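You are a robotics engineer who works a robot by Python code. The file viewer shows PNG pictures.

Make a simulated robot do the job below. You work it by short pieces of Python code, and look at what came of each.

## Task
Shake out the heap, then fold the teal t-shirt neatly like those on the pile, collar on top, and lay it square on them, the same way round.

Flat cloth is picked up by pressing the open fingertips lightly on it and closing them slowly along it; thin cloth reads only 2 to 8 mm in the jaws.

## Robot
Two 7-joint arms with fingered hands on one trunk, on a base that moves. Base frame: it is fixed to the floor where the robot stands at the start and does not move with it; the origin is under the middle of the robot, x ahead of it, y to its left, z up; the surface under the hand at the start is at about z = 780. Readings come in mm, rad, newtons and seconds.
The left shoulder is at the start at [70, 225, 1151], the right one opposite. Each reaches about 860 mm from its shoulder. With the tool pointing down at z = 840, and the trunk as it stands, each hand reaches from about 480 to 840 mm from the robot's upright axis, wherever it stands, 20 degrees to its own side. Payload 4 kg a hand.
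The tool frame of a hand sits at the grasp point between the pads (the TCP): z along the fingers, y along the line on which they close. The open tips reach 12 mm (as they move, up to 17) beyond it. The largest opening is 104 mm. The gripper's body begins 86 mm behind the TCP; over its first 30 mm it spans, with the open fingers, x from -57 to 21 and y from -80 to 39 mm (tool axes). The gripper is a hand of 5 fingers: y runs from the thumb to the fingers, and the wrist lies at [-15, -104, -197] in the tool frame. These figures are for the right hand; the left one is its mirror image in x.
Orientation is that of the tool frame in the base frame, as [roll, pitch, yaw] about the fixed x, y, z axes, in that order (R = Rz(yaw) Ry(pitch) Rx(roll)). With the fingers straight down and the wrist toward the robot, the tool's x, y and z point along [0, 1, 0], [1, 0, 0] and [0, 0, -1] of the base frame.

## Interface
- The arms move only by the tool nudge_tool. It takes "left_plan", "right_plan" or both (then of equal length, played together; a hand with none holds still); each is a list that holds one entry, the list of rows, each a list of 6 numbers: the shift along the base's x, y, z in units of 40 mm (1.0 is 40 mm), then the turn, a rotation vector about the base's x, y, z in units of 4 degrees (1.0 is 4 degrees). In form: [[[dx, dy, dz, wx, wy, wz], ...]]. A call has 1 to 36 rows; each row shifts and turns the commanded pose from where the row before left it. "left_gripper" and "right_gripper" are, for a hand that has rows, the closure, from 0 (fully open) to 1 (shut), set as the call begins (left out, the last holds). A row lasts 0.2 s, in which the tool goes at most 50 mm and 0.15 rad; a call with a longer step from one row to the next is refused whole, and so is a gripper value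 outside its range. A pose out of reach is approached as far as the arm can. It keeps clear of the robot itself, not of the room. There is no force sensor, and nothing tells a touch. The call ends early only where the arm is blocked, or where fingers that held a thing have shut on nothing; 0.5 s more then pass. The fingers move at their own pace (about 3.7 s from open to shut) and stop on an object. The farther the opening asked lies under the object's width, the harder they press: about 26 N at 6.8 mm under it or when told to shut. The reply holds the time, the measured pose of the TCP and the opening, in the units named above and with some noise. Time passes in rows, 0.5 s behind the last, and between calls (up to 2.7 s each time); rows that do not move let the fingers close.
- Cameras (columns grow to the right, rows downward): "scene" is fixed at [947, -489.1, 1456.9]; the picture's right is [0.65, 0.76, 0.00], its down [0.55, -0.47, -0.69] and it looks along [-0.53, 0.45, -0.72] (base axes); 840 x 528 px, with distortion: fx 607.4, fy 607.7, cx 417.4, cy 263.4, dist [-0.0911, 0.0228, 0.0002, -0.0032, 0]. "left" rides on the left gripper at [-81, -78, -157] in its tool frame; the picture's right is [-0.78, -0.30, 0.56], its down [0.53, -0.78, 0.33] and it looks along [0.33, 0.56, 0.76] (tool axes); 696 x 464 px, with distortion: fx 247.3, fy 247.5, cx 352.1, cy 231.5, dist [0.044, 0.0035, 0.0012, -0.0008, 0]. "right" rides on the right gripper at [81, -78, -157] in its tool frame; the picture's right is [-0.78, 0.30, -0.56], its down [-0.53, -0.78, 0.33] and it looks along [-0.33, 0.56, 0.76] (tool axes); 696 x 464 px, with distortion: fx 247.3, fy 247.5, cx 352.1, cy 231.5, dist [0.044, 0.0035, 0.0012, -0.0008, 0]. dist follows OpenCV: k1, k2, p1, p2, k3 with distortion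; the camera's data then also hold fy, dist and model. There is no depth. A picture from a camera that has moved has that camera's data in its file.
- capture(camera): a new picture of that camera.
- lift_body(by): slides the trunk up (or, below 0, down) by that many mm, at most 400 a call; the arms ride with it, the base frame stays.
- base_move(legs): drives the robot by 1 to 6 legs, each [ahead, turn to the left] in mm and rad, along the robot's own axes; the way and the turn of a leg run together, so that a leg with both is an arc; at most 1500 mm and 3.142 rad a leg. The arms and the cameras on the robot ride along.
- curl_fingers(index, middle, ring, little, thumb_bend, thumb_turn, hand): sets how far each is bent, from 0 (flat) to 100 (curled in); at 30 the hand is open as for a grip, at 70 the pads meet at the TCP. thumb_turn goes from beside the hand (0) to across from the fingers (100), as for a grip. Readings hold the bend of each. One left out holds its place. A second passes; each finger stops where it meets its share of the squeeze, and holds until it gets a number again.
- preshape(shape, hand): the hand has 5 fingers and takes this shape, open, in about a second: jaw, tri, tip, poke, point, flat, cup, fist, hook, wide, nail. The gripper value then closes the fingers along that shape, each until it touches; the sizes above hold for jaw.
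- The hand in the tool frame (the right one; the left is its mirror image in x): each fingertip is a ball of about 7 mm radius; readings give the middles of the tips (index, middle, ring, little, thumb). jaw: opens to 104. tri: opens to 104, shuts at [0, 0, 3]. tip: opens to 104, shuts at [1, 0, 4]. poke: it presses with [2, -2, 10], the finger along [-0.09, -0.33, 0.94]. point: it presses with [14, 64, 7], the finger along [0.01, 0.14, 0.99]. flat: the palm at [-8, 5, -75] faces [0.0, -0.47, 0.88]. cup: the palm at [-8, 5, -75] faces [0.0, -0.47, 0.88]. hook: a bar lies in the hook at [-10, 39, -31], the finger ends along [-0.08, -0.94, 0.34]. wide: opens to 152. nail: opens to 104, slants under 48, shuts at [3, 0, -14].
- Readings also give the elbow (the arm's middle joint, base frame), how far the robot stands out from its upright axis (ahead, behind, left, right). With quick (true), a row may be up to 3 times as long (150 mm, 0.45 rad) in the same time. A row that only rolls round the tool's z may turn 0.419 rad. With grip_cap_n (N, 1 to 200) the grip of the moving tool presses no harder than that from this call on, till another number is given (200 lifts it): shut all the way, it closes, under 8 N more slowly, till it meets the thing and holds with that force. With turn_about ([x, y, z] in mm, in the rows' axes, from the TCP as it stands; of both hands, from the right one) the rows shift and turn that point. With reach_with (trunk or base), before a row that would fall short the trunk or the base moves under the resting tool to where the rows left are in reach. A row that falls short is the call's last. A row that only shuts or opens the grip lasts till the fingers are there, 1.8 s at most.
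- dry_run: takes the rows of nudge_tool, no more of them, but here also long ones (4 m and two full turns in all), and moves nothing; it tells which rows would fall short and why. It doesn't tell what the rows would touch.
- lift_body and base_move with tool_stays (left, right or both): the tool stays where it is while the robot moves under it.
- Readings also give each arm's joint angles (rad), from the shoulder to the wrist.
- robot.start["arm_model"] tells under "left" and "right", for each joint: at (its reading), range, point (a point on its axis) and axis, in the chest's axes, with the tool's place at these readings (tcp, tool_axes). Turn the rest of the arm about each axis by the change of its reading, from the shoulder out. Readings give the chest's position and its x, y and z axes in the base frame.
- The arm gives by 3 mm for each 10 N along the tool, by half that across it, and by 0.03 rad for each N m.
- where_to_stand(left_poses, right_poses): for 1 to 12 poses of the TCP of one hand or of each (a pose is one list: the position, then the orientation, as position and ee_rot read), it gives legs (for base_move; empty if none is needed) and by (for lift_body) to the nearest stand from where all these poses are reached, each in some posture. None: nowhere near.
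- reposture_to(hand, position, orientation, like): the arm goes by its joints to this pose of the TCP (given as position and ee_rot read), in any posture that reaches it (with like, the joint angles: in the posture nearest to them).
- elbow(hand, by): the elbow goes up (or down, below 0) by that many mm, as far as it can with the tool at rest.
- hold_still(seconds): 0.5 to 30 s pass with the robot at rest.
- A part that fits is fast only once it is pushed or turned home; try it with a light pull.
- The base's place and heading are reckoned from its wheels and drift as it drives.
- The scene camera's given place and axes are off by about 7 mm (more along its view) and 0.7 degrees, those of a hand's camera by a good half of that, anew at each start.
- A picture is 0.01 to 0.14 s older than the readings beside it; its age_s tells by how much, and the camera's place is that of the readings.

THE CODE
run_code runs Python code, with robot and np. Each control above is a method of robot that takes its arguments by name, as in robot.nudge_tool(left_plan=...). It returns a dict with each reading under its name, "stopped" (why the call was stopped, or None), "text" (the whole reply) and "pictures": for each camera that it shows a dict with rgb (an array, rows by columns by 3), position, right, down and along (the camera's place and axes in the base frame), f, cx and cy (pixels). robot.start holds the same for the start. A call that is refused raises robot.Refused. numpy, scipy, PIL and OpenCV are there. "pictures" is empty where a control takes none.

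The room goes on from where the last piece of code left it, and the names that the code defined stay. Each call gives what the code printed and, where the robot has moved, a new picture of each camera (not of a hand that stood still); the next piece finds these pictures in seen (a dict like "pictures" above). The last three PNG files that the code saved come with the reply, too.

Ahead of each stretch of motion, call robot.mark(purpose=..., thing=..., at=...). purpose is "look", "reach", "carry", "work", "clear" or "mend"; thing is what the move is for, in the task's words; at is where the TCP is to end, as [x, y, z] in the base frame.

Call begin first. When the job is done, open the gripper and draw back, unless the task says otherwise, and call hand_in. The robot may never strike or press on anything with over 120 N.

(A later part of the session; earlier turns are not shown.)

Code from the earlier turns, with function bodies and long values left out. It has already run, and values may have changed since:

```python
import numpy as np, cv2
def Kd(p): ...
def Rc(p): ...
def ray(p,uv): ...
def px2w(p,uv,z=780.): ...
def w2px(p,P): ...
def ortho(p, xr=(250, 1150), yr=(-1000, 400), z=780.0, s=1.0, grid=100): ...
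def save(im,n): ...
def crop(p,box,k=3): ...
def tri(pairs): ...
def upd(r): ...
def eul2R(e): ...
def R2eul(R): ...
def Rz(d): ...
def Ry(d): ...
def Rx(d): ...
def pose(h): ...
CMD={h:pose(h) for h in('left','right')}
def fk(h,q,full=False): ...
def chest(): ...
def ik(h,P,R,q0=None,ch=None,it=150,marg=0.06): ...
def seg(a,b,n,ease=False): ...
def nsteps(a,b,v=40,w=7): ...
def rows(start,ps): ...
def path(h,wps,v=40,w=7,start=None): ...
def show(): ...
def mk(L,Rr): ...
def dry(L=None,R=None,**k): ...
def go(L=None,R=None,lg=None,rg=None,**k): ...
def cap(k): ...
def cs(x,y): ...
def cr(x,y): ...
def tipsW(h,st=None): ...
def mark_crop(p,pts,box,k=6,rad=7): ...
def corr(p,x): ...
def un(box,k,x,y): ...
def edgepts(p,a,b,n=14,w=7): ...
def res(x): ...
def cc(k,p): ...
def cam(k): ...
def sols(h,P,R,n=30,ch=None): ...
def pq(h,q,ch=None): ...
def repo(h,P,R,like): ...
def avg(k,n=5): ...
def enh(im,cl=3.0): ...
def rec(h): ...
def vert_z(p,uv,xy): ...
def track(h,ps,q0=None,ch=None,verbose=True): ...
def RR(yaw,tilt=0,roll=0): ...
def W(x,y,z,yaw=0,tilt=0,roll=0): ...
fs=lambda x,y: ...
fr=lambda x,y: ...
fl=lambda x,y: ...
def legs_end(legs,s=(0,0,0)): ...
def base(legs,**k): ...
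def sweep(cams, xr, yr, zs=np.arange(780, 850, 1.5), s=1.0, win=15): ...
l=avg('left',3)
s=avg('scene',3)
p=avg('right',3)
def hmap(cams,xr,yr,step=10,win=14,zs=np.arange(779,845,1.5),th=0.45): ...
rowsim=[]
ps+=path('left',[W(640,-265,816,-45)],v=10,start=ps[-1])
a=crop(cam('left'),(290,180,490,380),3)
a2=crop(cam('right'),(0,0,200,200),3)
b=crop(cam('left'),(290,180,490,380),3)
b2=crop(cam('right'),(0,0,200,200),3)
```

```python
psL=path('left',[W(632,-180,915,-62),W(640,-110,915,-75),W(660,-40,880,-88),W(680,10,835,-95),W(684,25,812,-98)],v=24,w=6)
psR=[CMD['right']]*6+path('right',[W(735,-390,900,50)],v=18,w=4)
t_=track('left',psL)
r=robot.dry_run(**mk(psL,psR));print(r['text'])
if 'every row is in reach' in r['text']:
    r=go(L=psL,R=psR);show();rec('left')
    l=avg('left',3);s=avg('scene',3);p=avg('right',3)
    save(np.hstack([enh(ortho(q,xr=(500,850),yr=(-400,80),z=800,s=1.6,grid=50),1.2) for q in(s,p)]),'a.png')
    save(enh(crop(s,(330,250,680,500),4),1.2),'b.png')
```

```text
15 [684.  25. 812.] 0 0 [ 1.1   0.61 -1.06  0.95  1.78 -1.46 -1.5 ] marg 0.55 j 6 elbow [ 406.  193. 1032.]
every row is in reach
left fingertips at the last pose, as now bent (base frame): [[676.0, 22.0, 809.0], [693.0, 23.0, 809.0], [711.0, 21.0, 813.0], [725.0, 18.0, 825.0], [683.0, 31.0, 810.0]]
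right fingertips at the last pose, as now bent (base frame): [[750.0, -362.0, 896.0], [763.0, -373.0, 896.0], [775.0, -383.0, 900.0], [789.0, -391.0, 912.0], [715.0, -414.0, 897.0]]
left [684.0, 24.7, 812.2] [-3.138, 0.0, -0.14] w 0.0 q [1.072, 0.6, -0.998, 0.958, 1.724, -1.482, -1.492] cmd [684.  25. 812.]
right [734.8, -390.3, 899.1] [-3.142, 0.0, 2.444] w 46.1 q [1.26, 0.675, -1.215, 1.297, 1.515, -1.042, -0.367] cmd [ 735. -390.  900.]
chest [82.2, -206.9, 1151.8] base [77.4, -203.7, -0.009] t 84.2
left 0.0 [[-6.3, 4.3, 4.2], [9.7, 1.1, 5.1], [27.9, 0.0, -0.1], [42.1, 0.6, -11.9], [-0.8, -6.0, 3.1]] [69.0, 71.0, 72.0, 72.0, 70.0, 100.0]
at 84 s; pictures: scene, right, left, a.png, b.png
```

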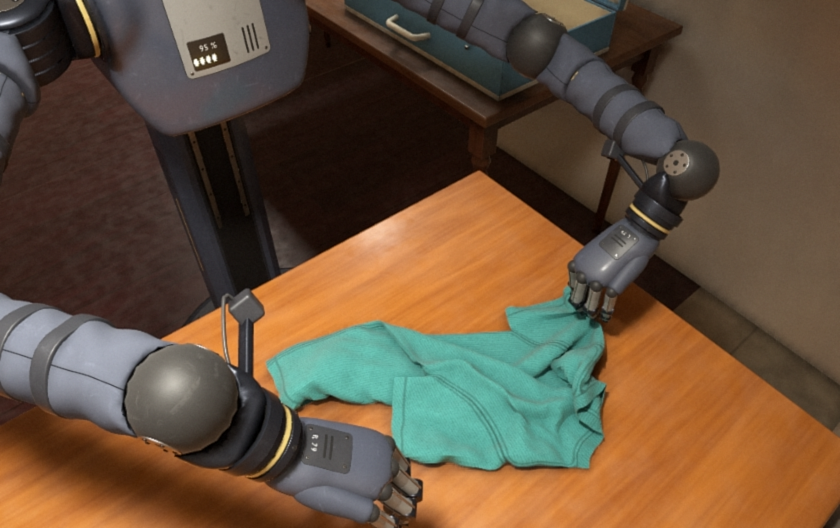

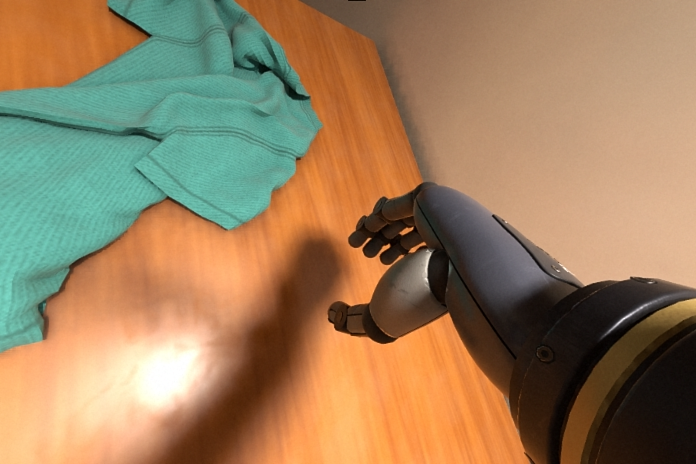

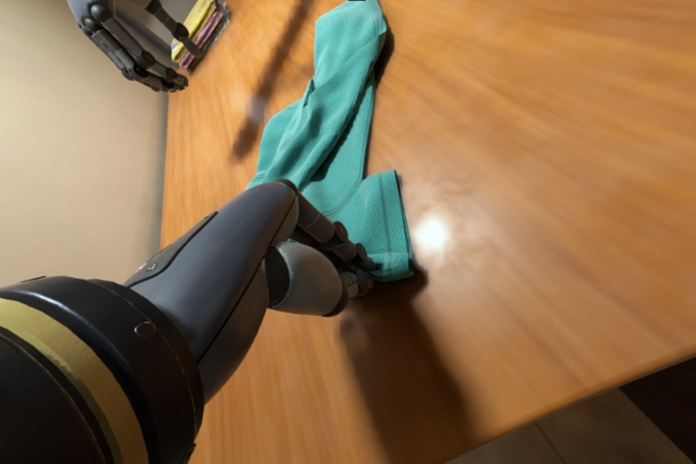

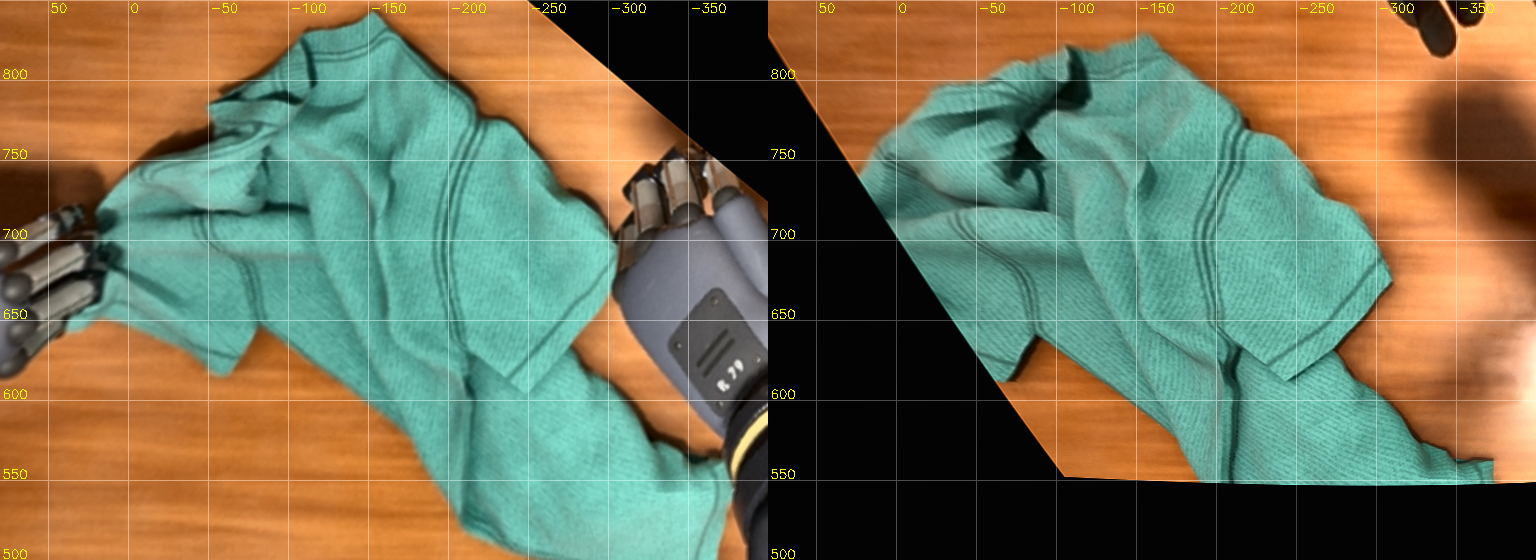

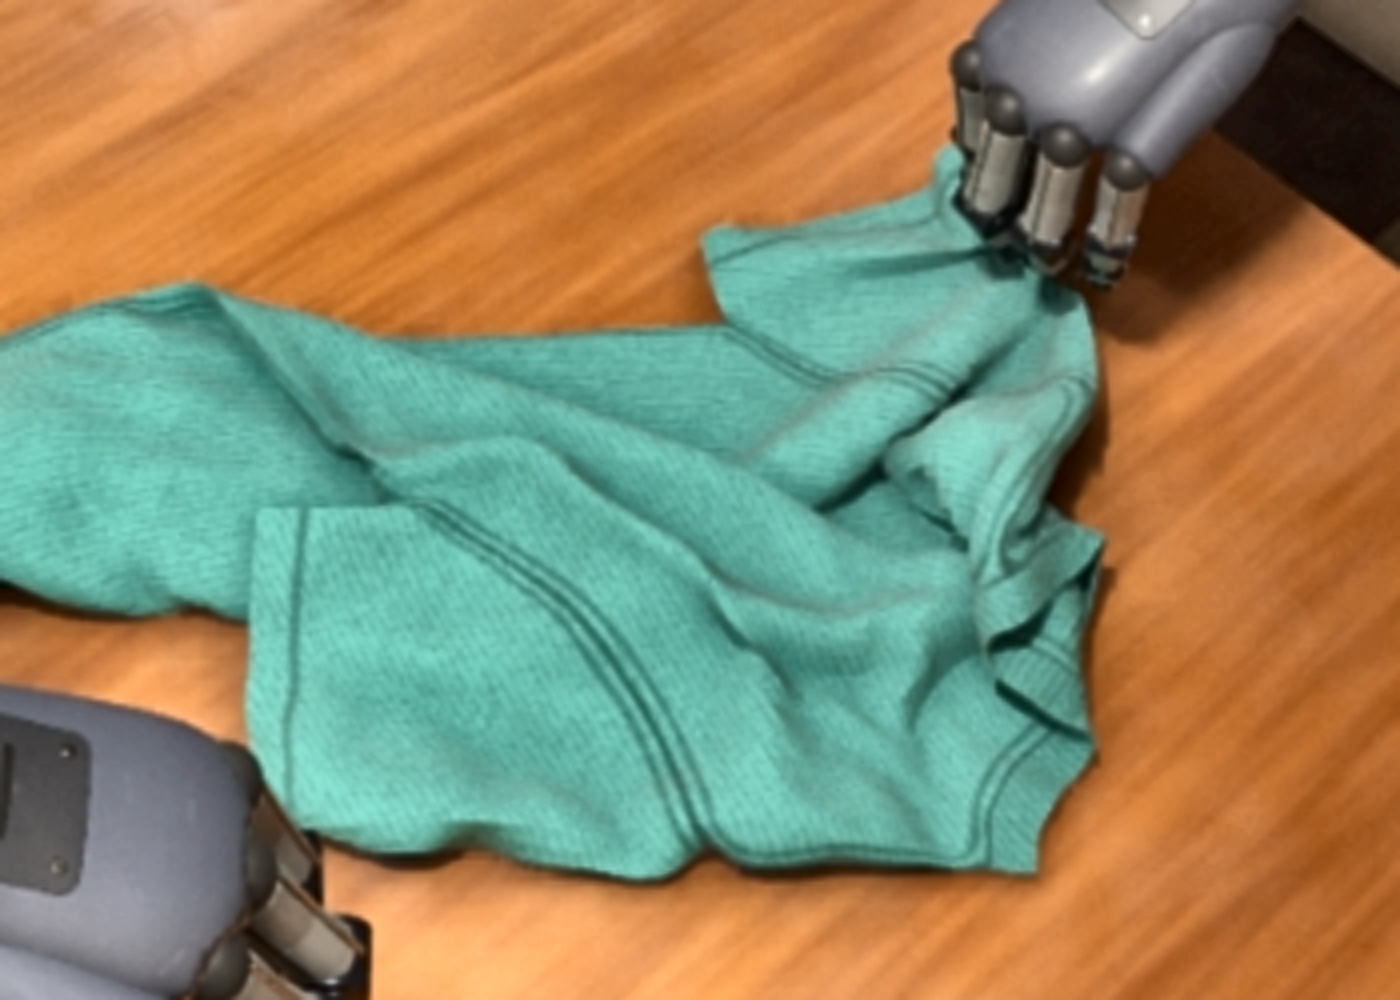

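```python
H,Q=hmap([s,p],(720,820),(-260,-150),zs=np.arange(779,825,1.5),th=0.55)
save(np.hstack([enh(ortho(q,xr=(690,860),yr=(-290,-120),z=793,s=4,grid=20),1.2) for q in(s,p)]),'a.png')
ps=path('right',[W(762,-260,870,5),W(768,-206,835,-20),W(768,-206,791,-20)],v=25)
t_=track('right',ps);r=robot.dry_run(**mk(None,ps));print(r['text'])
```

```text
-150 -160 -170 -180 -190 -200 -210 -220 -230 -240 -250 -260
820   10    5    8   11   16    0    2    2   41   41   41   41
810   30   12    8   10   12    .    2    2    2    2    2    .
800   14   16   17   11   12   12   12    0    2    2    2    2
790   12   16   22   10   14   12   -1    .    2    2    2    2
780    .   18   23   26   10   18    .   12   11   44    .    2
770   18   23   26   28   29   24   24   12   10   10   11    2
760   20    .    .   29   29   23   23   12   10    8   10   10
750   26   32   34   29   18   18   18   18   20   10   10    8
740   30   36   36   35   18   18   17   16   10    6   18    4
730   36   41   38   34   22   22   20   20   10   14   20   20
720    .   42   41   35   26   23   23   20    .    .   17   20
12 [ 768. -206.  791.] 0 0 [ 1.18 -0.02 -1.39  0.89  0.52 -1.28  1.36] marg 0.39 j 2 elbow [ 458. -407. 1029.]
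every row is in reach
right fingertips at the last pose, as now bent (base frame): [[799.0, -211.0, 786.0], [793.0, -227.0, 786.0], [788.0, -242.0, 790.0], [786.0, -257.0, 802.0], [739.0, -195.0, 787.0]]
at 84 s; pictures: scene, a.png
```

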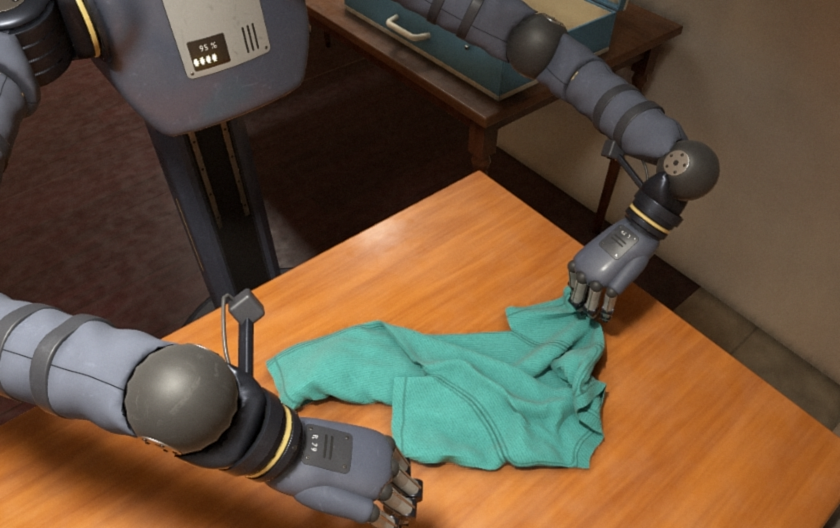

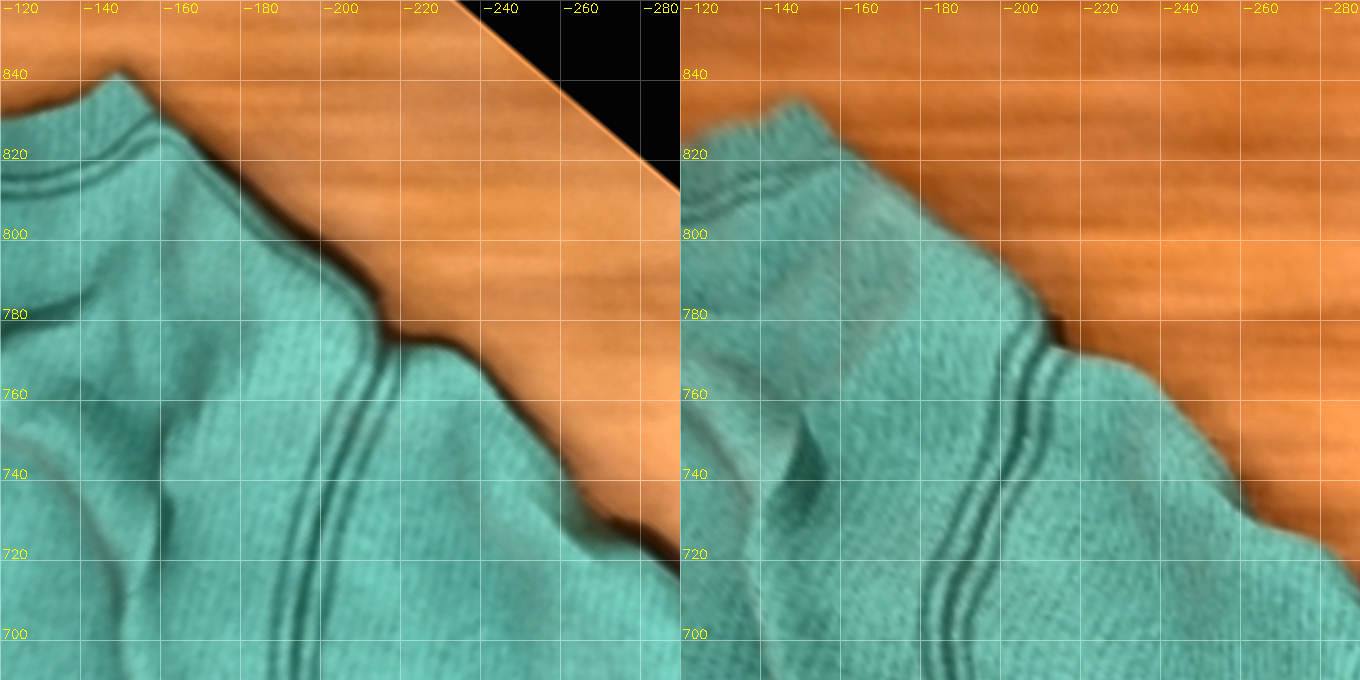

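```python
robot.mark(purpose='reach',thing='teal t-shirt (right shoulder)',at=[774,-206,794])
ps=path('right',[W(762,-270,875,5),W(774,-208,835,-20)],v=25,w=7)
ps+=path('right',[W(774,-206,794,-20)],v=10,start=ps[-1])
r=go(R=ps,rg=0.58);show();rec('right');a=crop(cam('right'),(230,160,430,360),3)
r=go(R=[CMD['right']]*10,rg=1.0);rec('right');b=crop(cam('right'),(230,160,430,360),3)
robot.mark(purpose='work',thing='teal t-shirt (spread the shoulders)',at=[740,-300,830])
r=go(R=path('right',[W(768,-222,840,-15)],v=13));show();rec('right')
save(np.hstack([a,b]),'a.png')
save(crop(cam('right'),(130,130,430,430),3),'b.png')
```

```text
left [683.7, 24.5, 812.8] [-3.136, -0.002, -0.14] w 0.0 q [1.073, 0.6, -0.998, 0.963, 1.724, -1.482, -1.487] cmd [684.  25. 812.]
right [774.2, -206.7, 793.8] [3.138, 0.0, 1.22] w 43.2 q [1.211, -0.028, -1.435, 0.855, 0.565, -1.258, 1.367] cmd [ 774. -206.  794.]
chest [81.7, -206.9, 1151.2] base [77.4, -203.7, -0.009] t 87.9
right 43.2 [[5.8, 29.2, 4.3], [-10.6, 28.7, 3.7], [-27.0, 29.3, 1.0], [-41.1, 31.3, -11.2], [-0.1, -30.0, 2.7]] [53.0, 53.0, 53.0, 53.0, 54.0, 100.0]
right 0.0 [[5.3, 5.6, 5.3], [-11.3, 1.6, 4.8], [-27.9, 0.3, 0.5], [-42.6, 0.9, -11.2], [0.3, -8.7, 4.1]] [69.0, 71.0, 72.0, 72.0, 70.0, 100.0]
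left [683.9, 24.5, 812.5] [-3.136, -0.002, -0.14] w 0.0 q [1.072, 0.6, -0.998, 0.962, 1.724, -1.482, -1.489] cmd [684.  25. 812.]
right [768.4, -222.1, 839.8] [3.136, 0.0, 1.307] w 0.0 q [1.271, 0.099, -1.424, 1.07, 0.628, -1.318, 1.306] cmd [ 768. -222.  840.]
chest [82.1, -206.8, 1151.8] base [77.4, -203.7, -0.009] t 93.3
right 0.0 [[5.3, 5.6, 5.3], [-11.3, 1.6, 4.8], [-27.9, 0.3, 0.5], [-42.6, 0.9, -11.2], [0.3, -8.7, 4.1]] [68.0, 71.0, 72.0, 72.0, 70.0, 100.0]
at 93 s; pictures: scene, right, a.png, b.png
```

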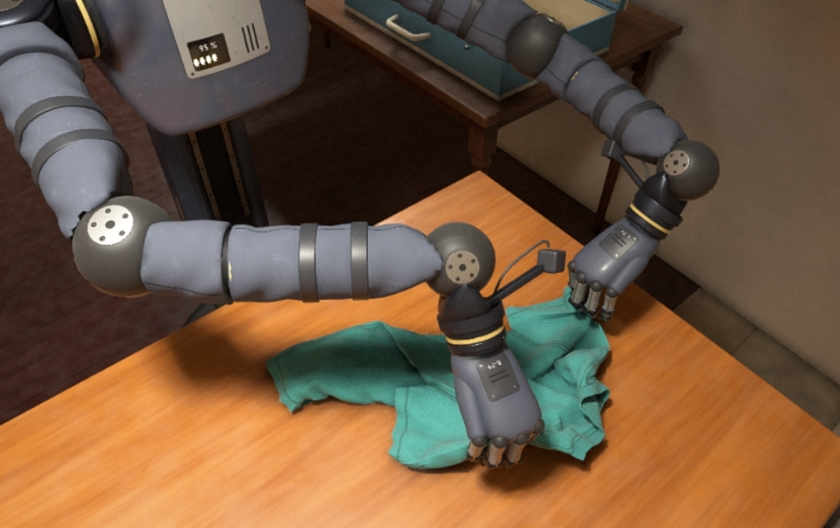

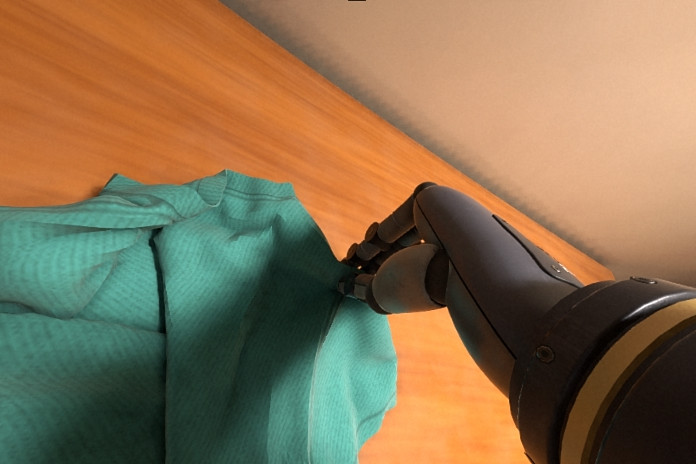

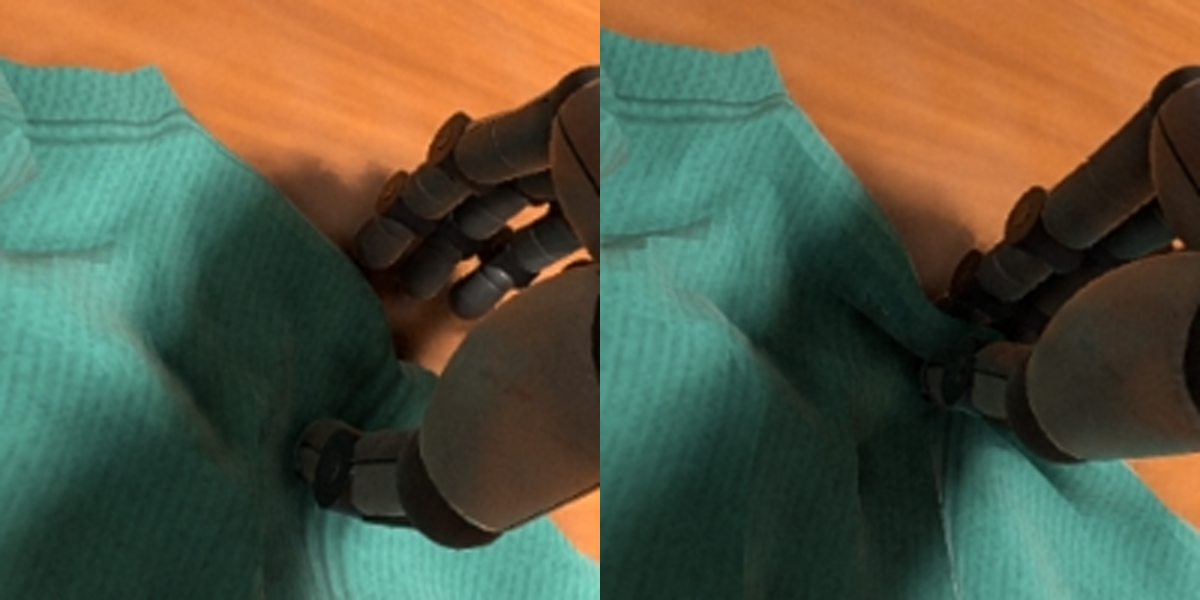

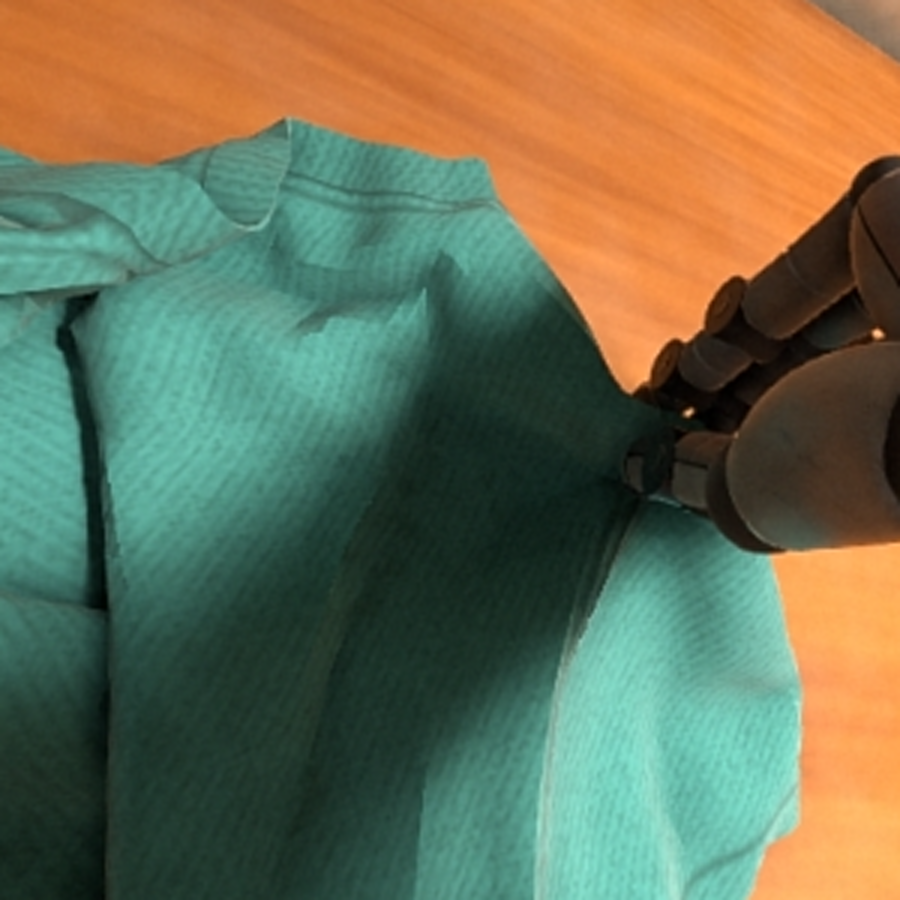

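```python
psR=path('right',[W(760,-290,870,-8),W(752,-345,850,-5)],v=16)
psL=path('left',[W(682,10,860,-98),W(680,-15,840,-98)],v=9)
print(len(psR),len(psL))
r=go(L=psL,R=psR);show();rec('left');rec('right')
l=avg('left',3);s=avg('scene',3);p=avg('right',3)
save(np.hstack([enh(ortho(q,xr=(500,880),yr=(-420,60),z=820,s=1.6,grid=50),1.2) for q in(s,p)]),'a.png')
save(enh(crop(s,(330,250,680,528),4),1.2),'b.png')
```

```text
9 10
left [680.3, -15.1, 840.4] [3.14, 0.003, -0.14] w 0.0 q [1.1, 0.583, -1.011, 1.065, 1.726, -1.471, -1.356] cmd [680. -15. 840.]
right [752.1, -345.6, 849.6] [3.14, 0.002, 1.485] w 0.0 q [1.25, 0.499, -1.396, 1.405, 0.73, -1.194, 1.079] cmd [ 752. -345.  850.]
chest [82.0, -206.8, 1152.3] base [77.4, -203.7, -0.009] t 95.9
left 0.0 [[-6.3, 4.3, 4.2], [9.7, 1.1, 5.1], [27.9, 0.0, -0.1], [42.1, 0.6, -11.9], [-0.8, -6.0, 3.1]] [69.0, 71.0, 72.0, 72.0, 70.0, 100.0]
right 0.0 [[5.3, 5.6, 5.3], [-11.3, 1.6, 4.8], [-27.9, 0.3, 0.5], [-42.6, 0.9, -11.2], [0.3, -8.7, 4.1]] [68.0, 71.0, 72.0, 72.0, 70.0, 100.0]
at 96 s; pictures: scene, right, left, a.png, b.png
```

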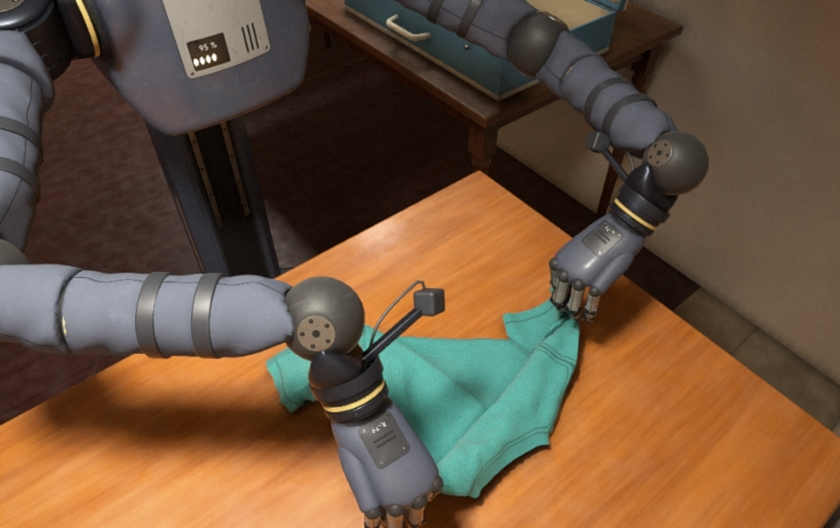

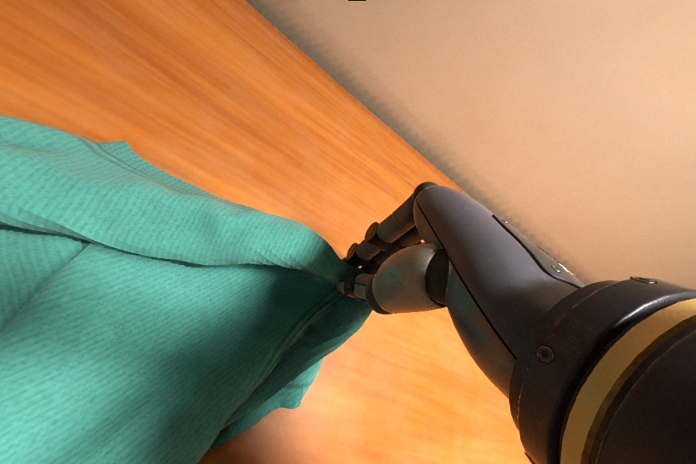

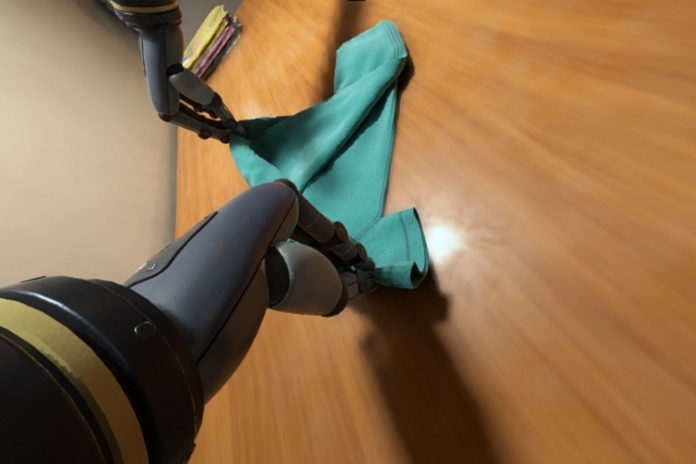

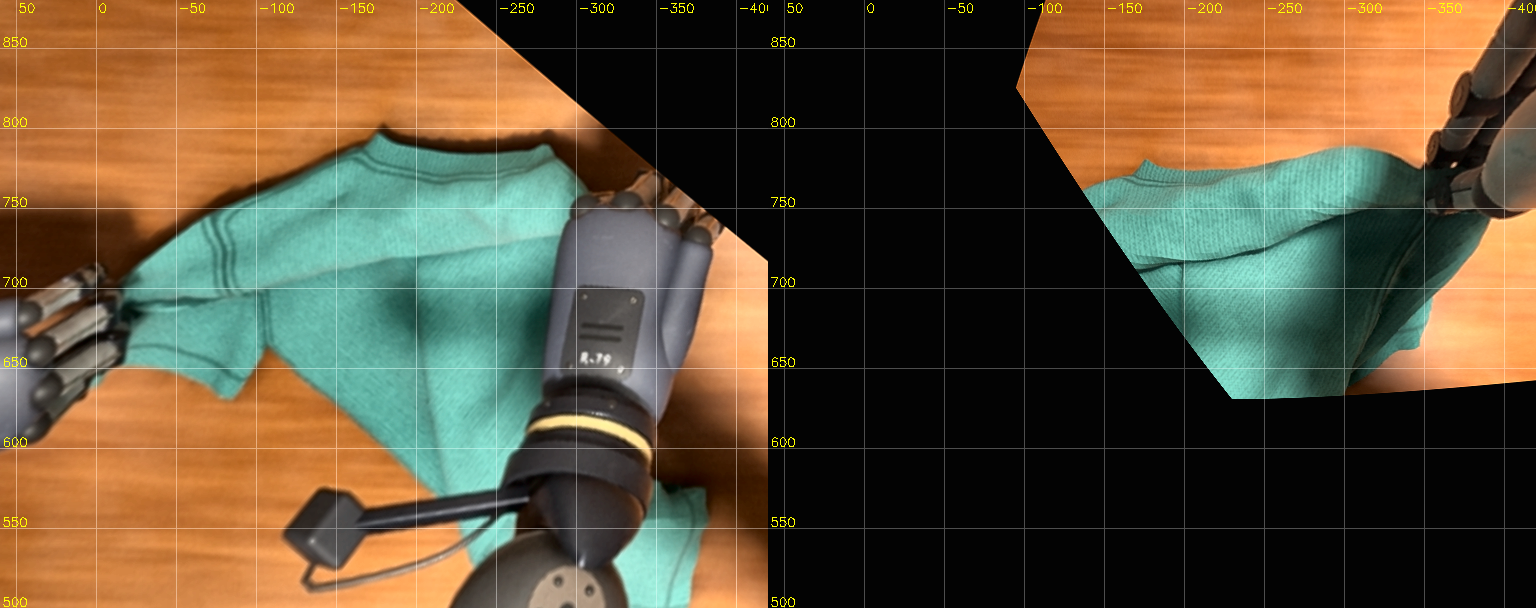

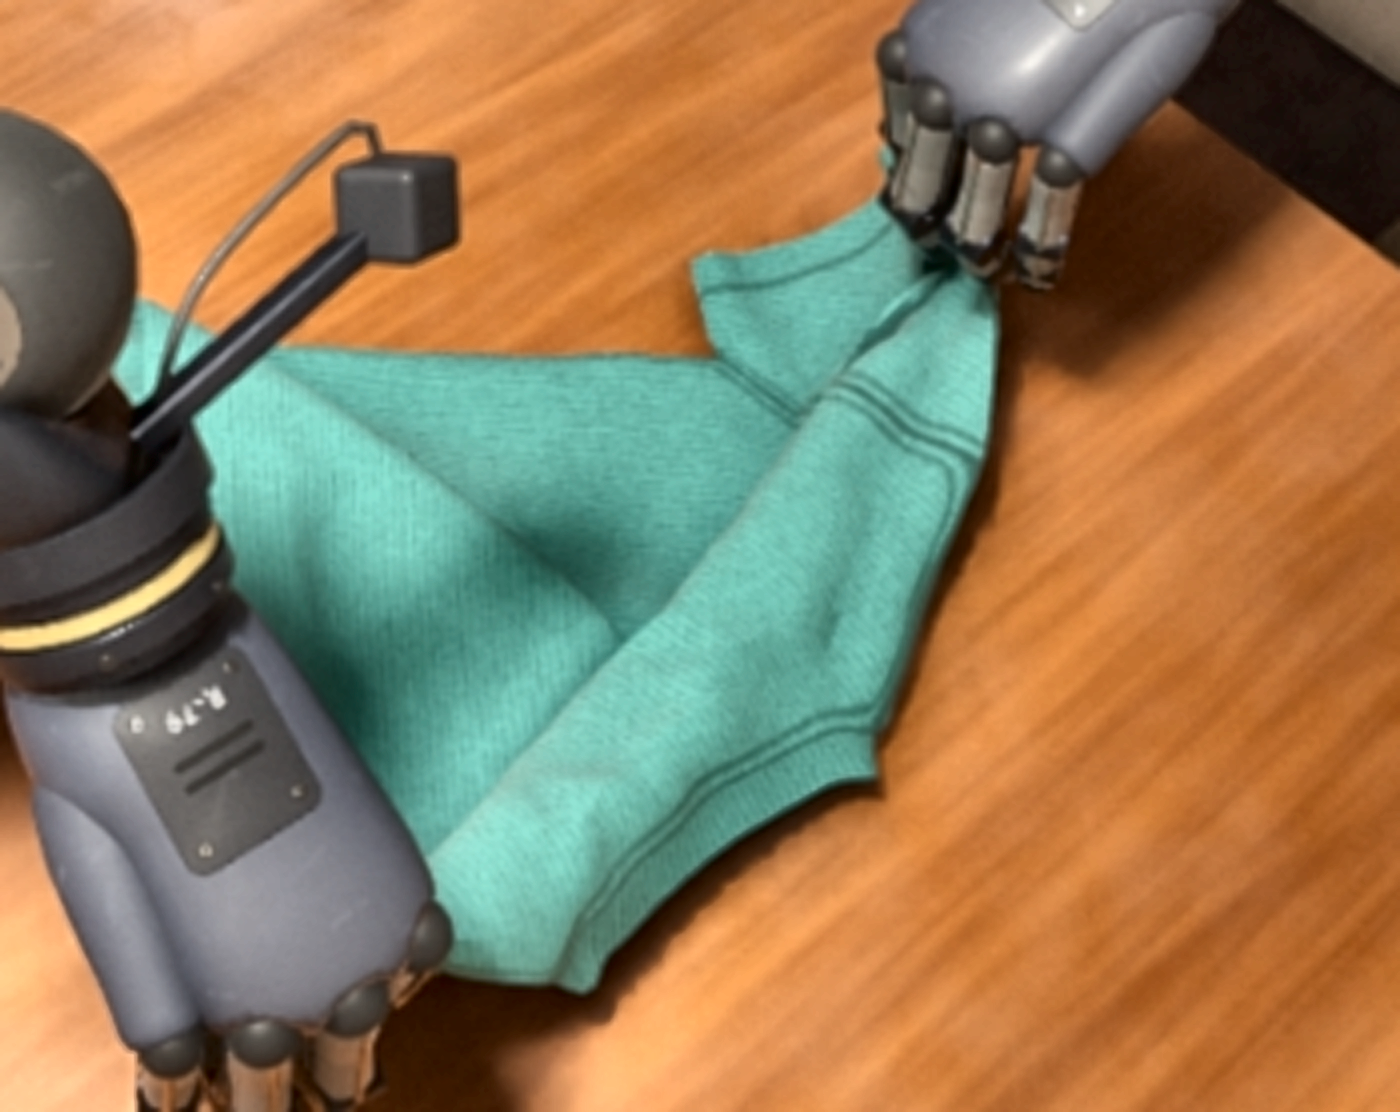

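```python
psR=path('right',[W(728,-343,815,-5)],v=10)
psL=path('left',[W(660,-10,803,-98)],v=10)
r=go(L=psL,R=psR)
robot.mark(purpose='reach',thing='teal t-shirt (left shoulder)',at=[720,-70,795])
ps=[CMD['left']]*3+path('left',[W(662,-5,850,-92)],v=14)
ps+=path('left',[W(690,-25,880,-40),W(715,-45,870,10)],v=20,w=8,start=ps[-1])
r=go(L=ps,lg=0.58);show();rec('left')
l=avg('left',3);s=avg('scene',3);p=avg('right',3)
save(np.hstack([enh(ortho(q,xr=(600,800),yr=(-200,50),z=795,s=3,grid=20),1.2) for q in(s,l)]),'a.png')
```

```text
left [715.5, -46.1, 871.6] [-3.142, 0.002, 1.745] w 44.6 q [1.054, 0.586, -1.091, 1.632, 0.583, -1.442, 1.072] cmd [715. -45. 870.]
right [728.2, -343.5, 814.4] [3.138, 0.003, 1.485] w 0.0 q [1.178, 0.525, -1.415, 1.477, 0.651, -1.182, 1.154] cmd [ 728. -343.  815.]
chest [81.9, -207.0, 1152.1] base [77.4, -203.7, -0.009] t 103.5
left 44.6 [[-5.7, 28.2, 4.6], [11.6, 29.8, 3.5], [27.2, 29.5, -0.2], [42.5, 30.2, -11.4], [0.1, -29.9, 3.2]] [53.0, 54.0, 53.0, 53.0, 52.0, 100.0]
at 104 s; pictures: scene, right, left, a.png
```

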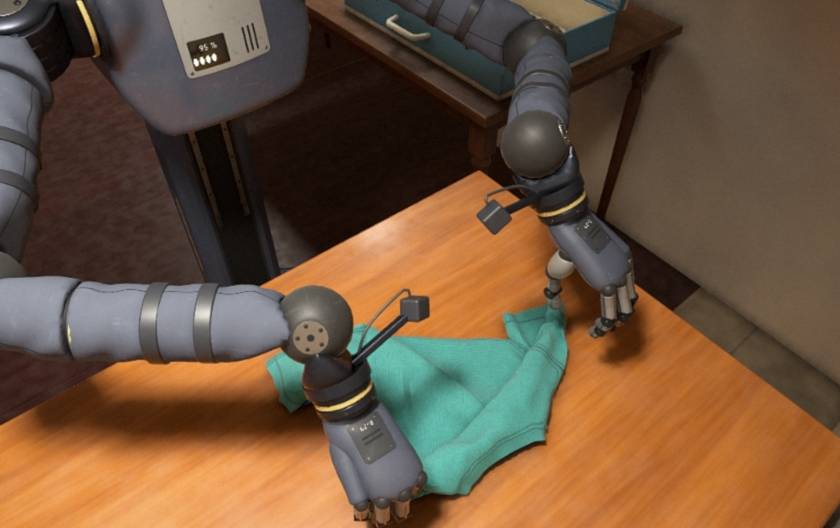

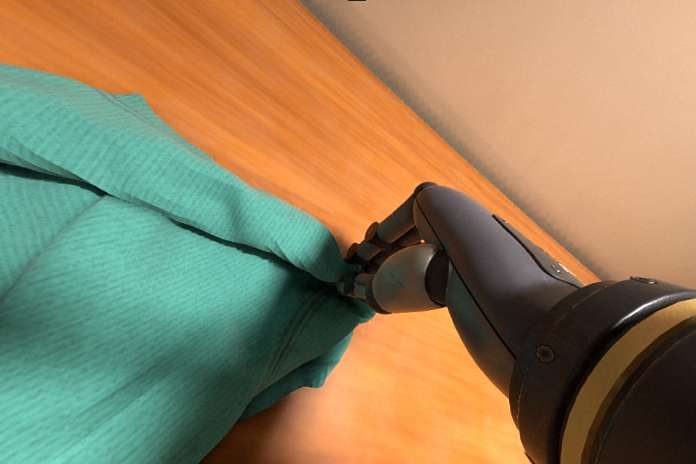

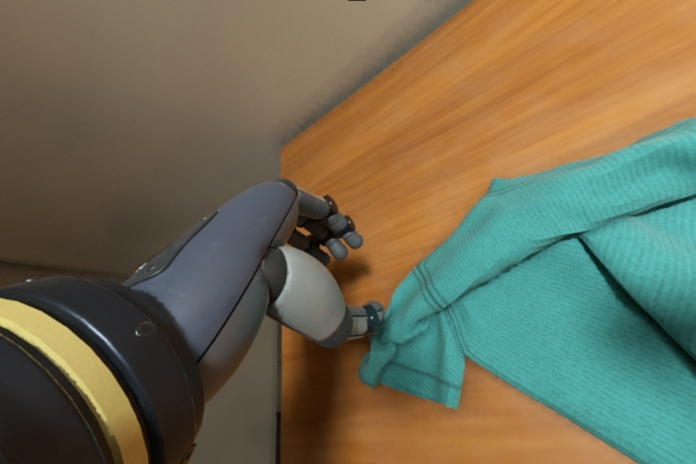

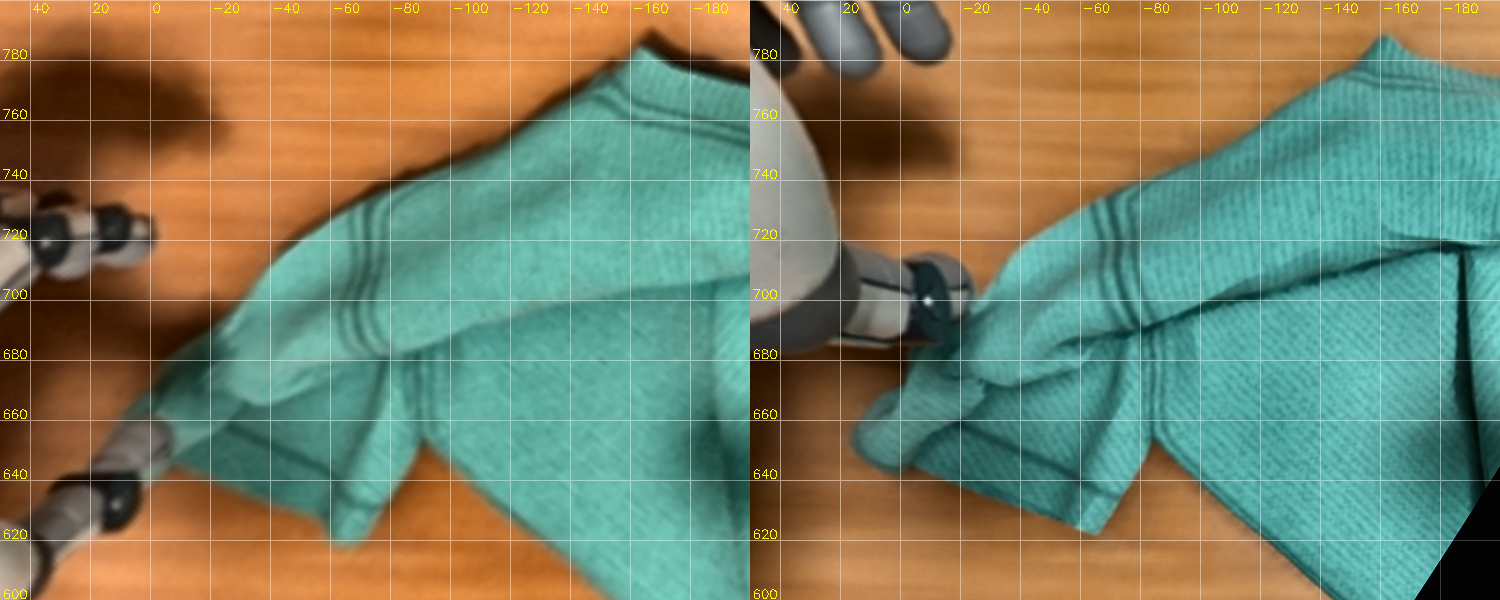

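```python
H,Q=hmap([s,l],(670,750),(-130,-40),zs=np.arange(779,825,1.5),th=0.55)
save(enh(crop(l,(370,220,530,400),6),1.5),'a.png')
```

```text
-40  -50  -60  -70  -80  -90 -100 -110 -120 -130
750    5    5    .    .   26   22   22   23   26   30
740   30   32   23   22   22   20   20   23   30   40
730   26   28   24   23    .   22   26    .   38   42
720   30   28   26   26    .    .   35   41   41   44
710   34   32   32   35   40   28   38   44   44   41
700   36   38   38   40   30   32   42   44   42   40
690   36    .   36   36    .   36    .   44   44   41
680   28   32    .    .    .    .    .    .    .   42
670    .   32   32    0    .    .    2    .    .    .
at 104 s; pictures: a.png
```

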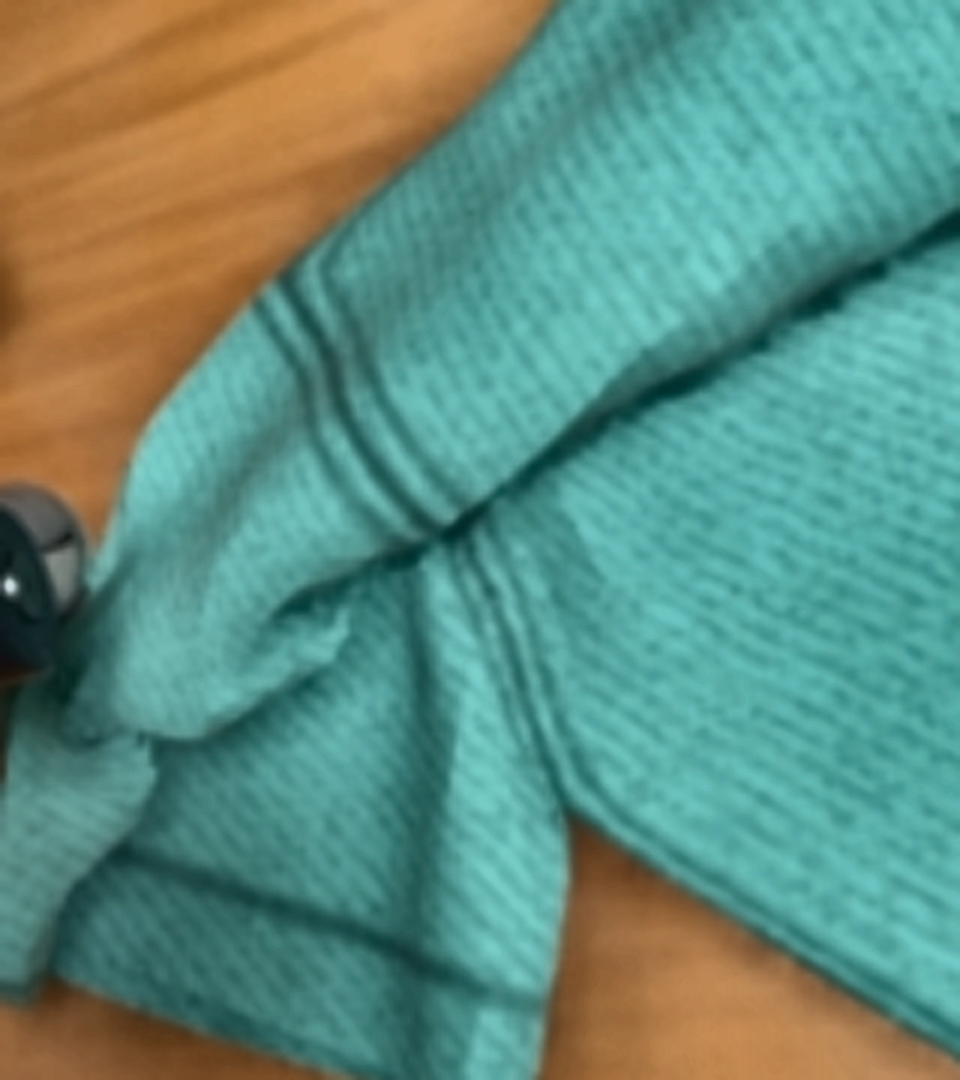

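```python
ps=path('left',[W(731,-77,840,20,-6)],v=18)
ps+=path('left',[W(731,-77,805,20,-6)],v=9,start=ps[-1])
r=go(L=ps,lg=0.63);rec('left');a=crop(cam('left'),(300,180,500,380),3)
r=go(L=[CMD['left']]*9,lg=1.0);rec('left');b=crop(cam('left'),(300,180,500,380),3)
robot.mark(purpose='work',thing='teal t-shirt (lift by both shoulders)',at=[520,-75,1300])
r=go(L=path('left',[W(722,-75,880,15,5)],v=16),R=path('right',[W(722,-340,880,-10,5)],v=14));show();rec('left')
save(np.hstack([a,b]),'a.png')
```

```text
left 38.4 [[-5.5, 26.2, 4.1], [11.2, 26.2, 3.8], [27.2, 26.8, 0.1], [41.5, 29.6, -11.6], [-0.4, -27.1, 3.0]] [55.0, 55.0, 55.0, 55.0, 56.0, 100.0]
left 0.0 [[-6.9, 6.1, 5.6], [9.9, 0.9, 4.3], [27.6, 0.2, 0.7], [41.6, 1.5, -12.1], [-0.2, 1.5, 3.2]] [68.0, 71.0, 72.0, 72.0, 70.0, 100.0]
left [722.2, -76.1, 881.0] [3.054, 0.0, 1.827] w 0.0 q [1.073, 0.499, -1.129, 1.635, 0.449, -1.518, 1.211] cmd [722. -75. 880.]
right [722.4, -340.5, 879.6] [3.053, 0.005, 1.397] w 0.0 q [1.257, 0.55, -1.393, 1.628, 0.604, -1.356, 1.281] cmd [ 722. -340.  880.]
chest [82.3, -207.2, 1151.3] base [77.4, -203.7, -0.009] t 111.1
left 0.0 [[-7.3, 4.4, 4.5], [10.9, 3.0, 3.4], [28.2, 3.8, 1.3], [41.3, 6.5, -11.7], [0.6, -3.9, 1.1]] [69.0, 71.0, 71.0, 71.0, 70.0, 100.0]
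at 111 s; pictures: scene, right, left, a.png
```

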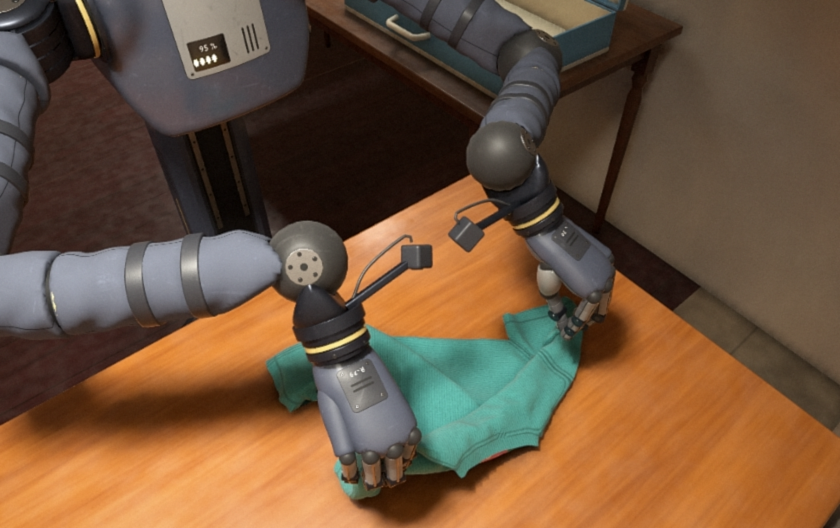

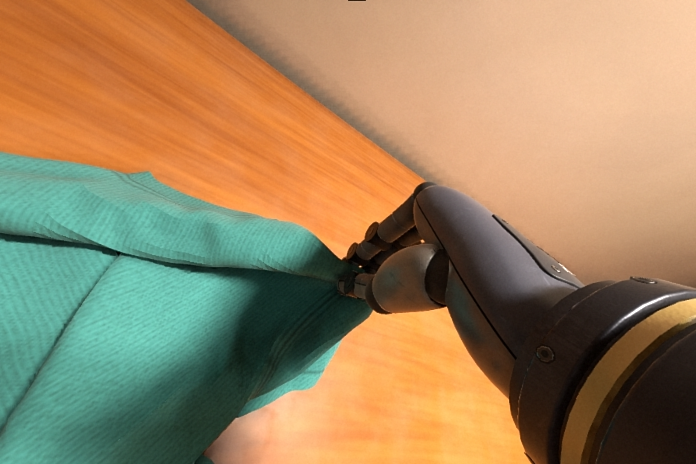

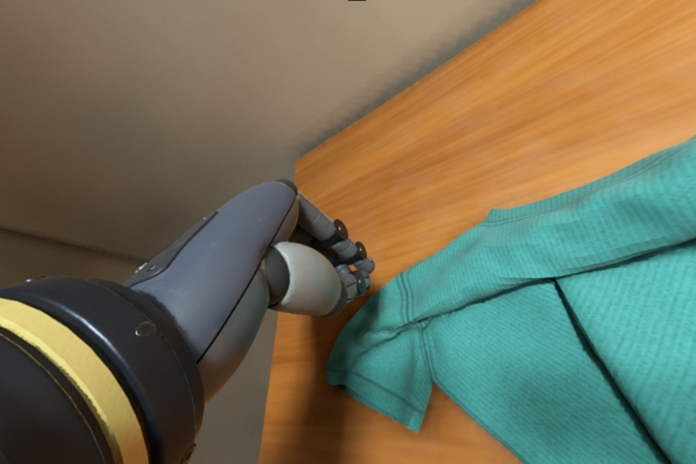

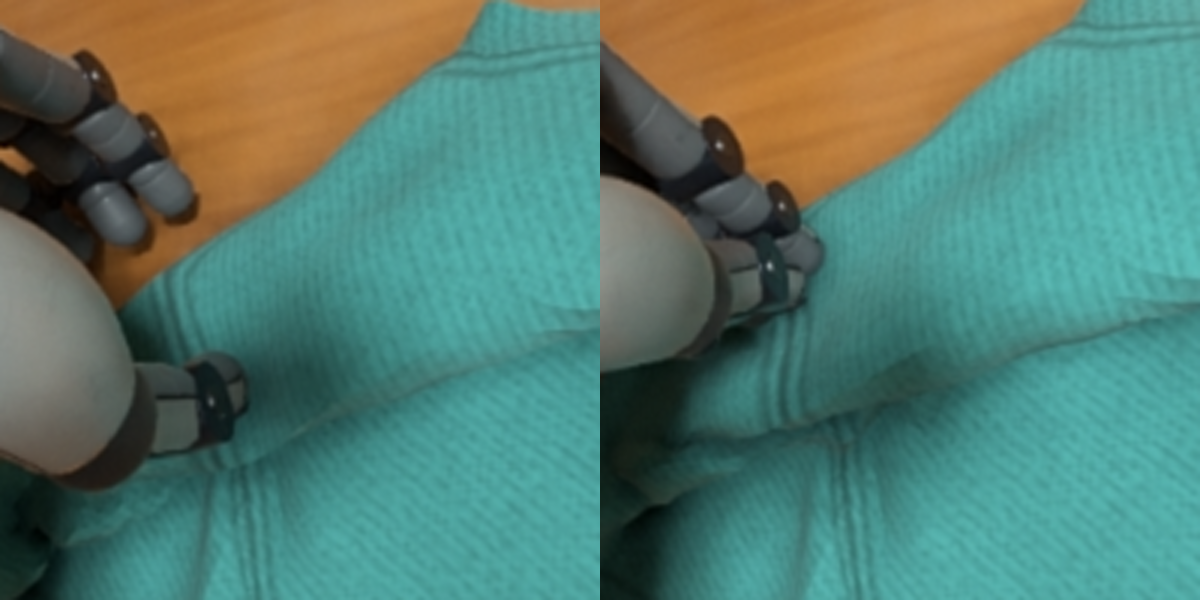

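```python
l=avg('left',3);s=avg('scene',3)
H,Q=hmap([s,l],(670,760),(-130,-40),zs=np.arange(779,825,1.5),th=0.55)
save(np.hstack([enh(ortho(q,xr=(620,800),yr=(-180,20),z=797,s=3.5,grid=20),1.2) for q in(s,l)]),'a.png')
save(enh(crop(l,(320,240,500,440),5),1.5),'b.png')
```

```text
-40  -50  -60  -70  -80  -90 -100 -110 -120 -130
760    5   14   17   17   17   16   16   17   18   22
750    8    .   18   17   16   16   16   17   22   29
740   11   16   17   20    .   12   20   28   32   35
730   20   -1   17   34    8    .    .    .    .   40
720   22    5   23   32    .    .    .   40   41   38
710   -1   29   26   32    .    .   36   36   35   36
700    .   30   29   29    .    .   34   35   34   36
690   10   11    .   26    .    .    .    .    .   38
680    8   12   17   26    .    .    0    8   18   40
670   12   22   28   36   -1   -1    0    8   40   42
at 111 s; pictures: a.png, b.png
```

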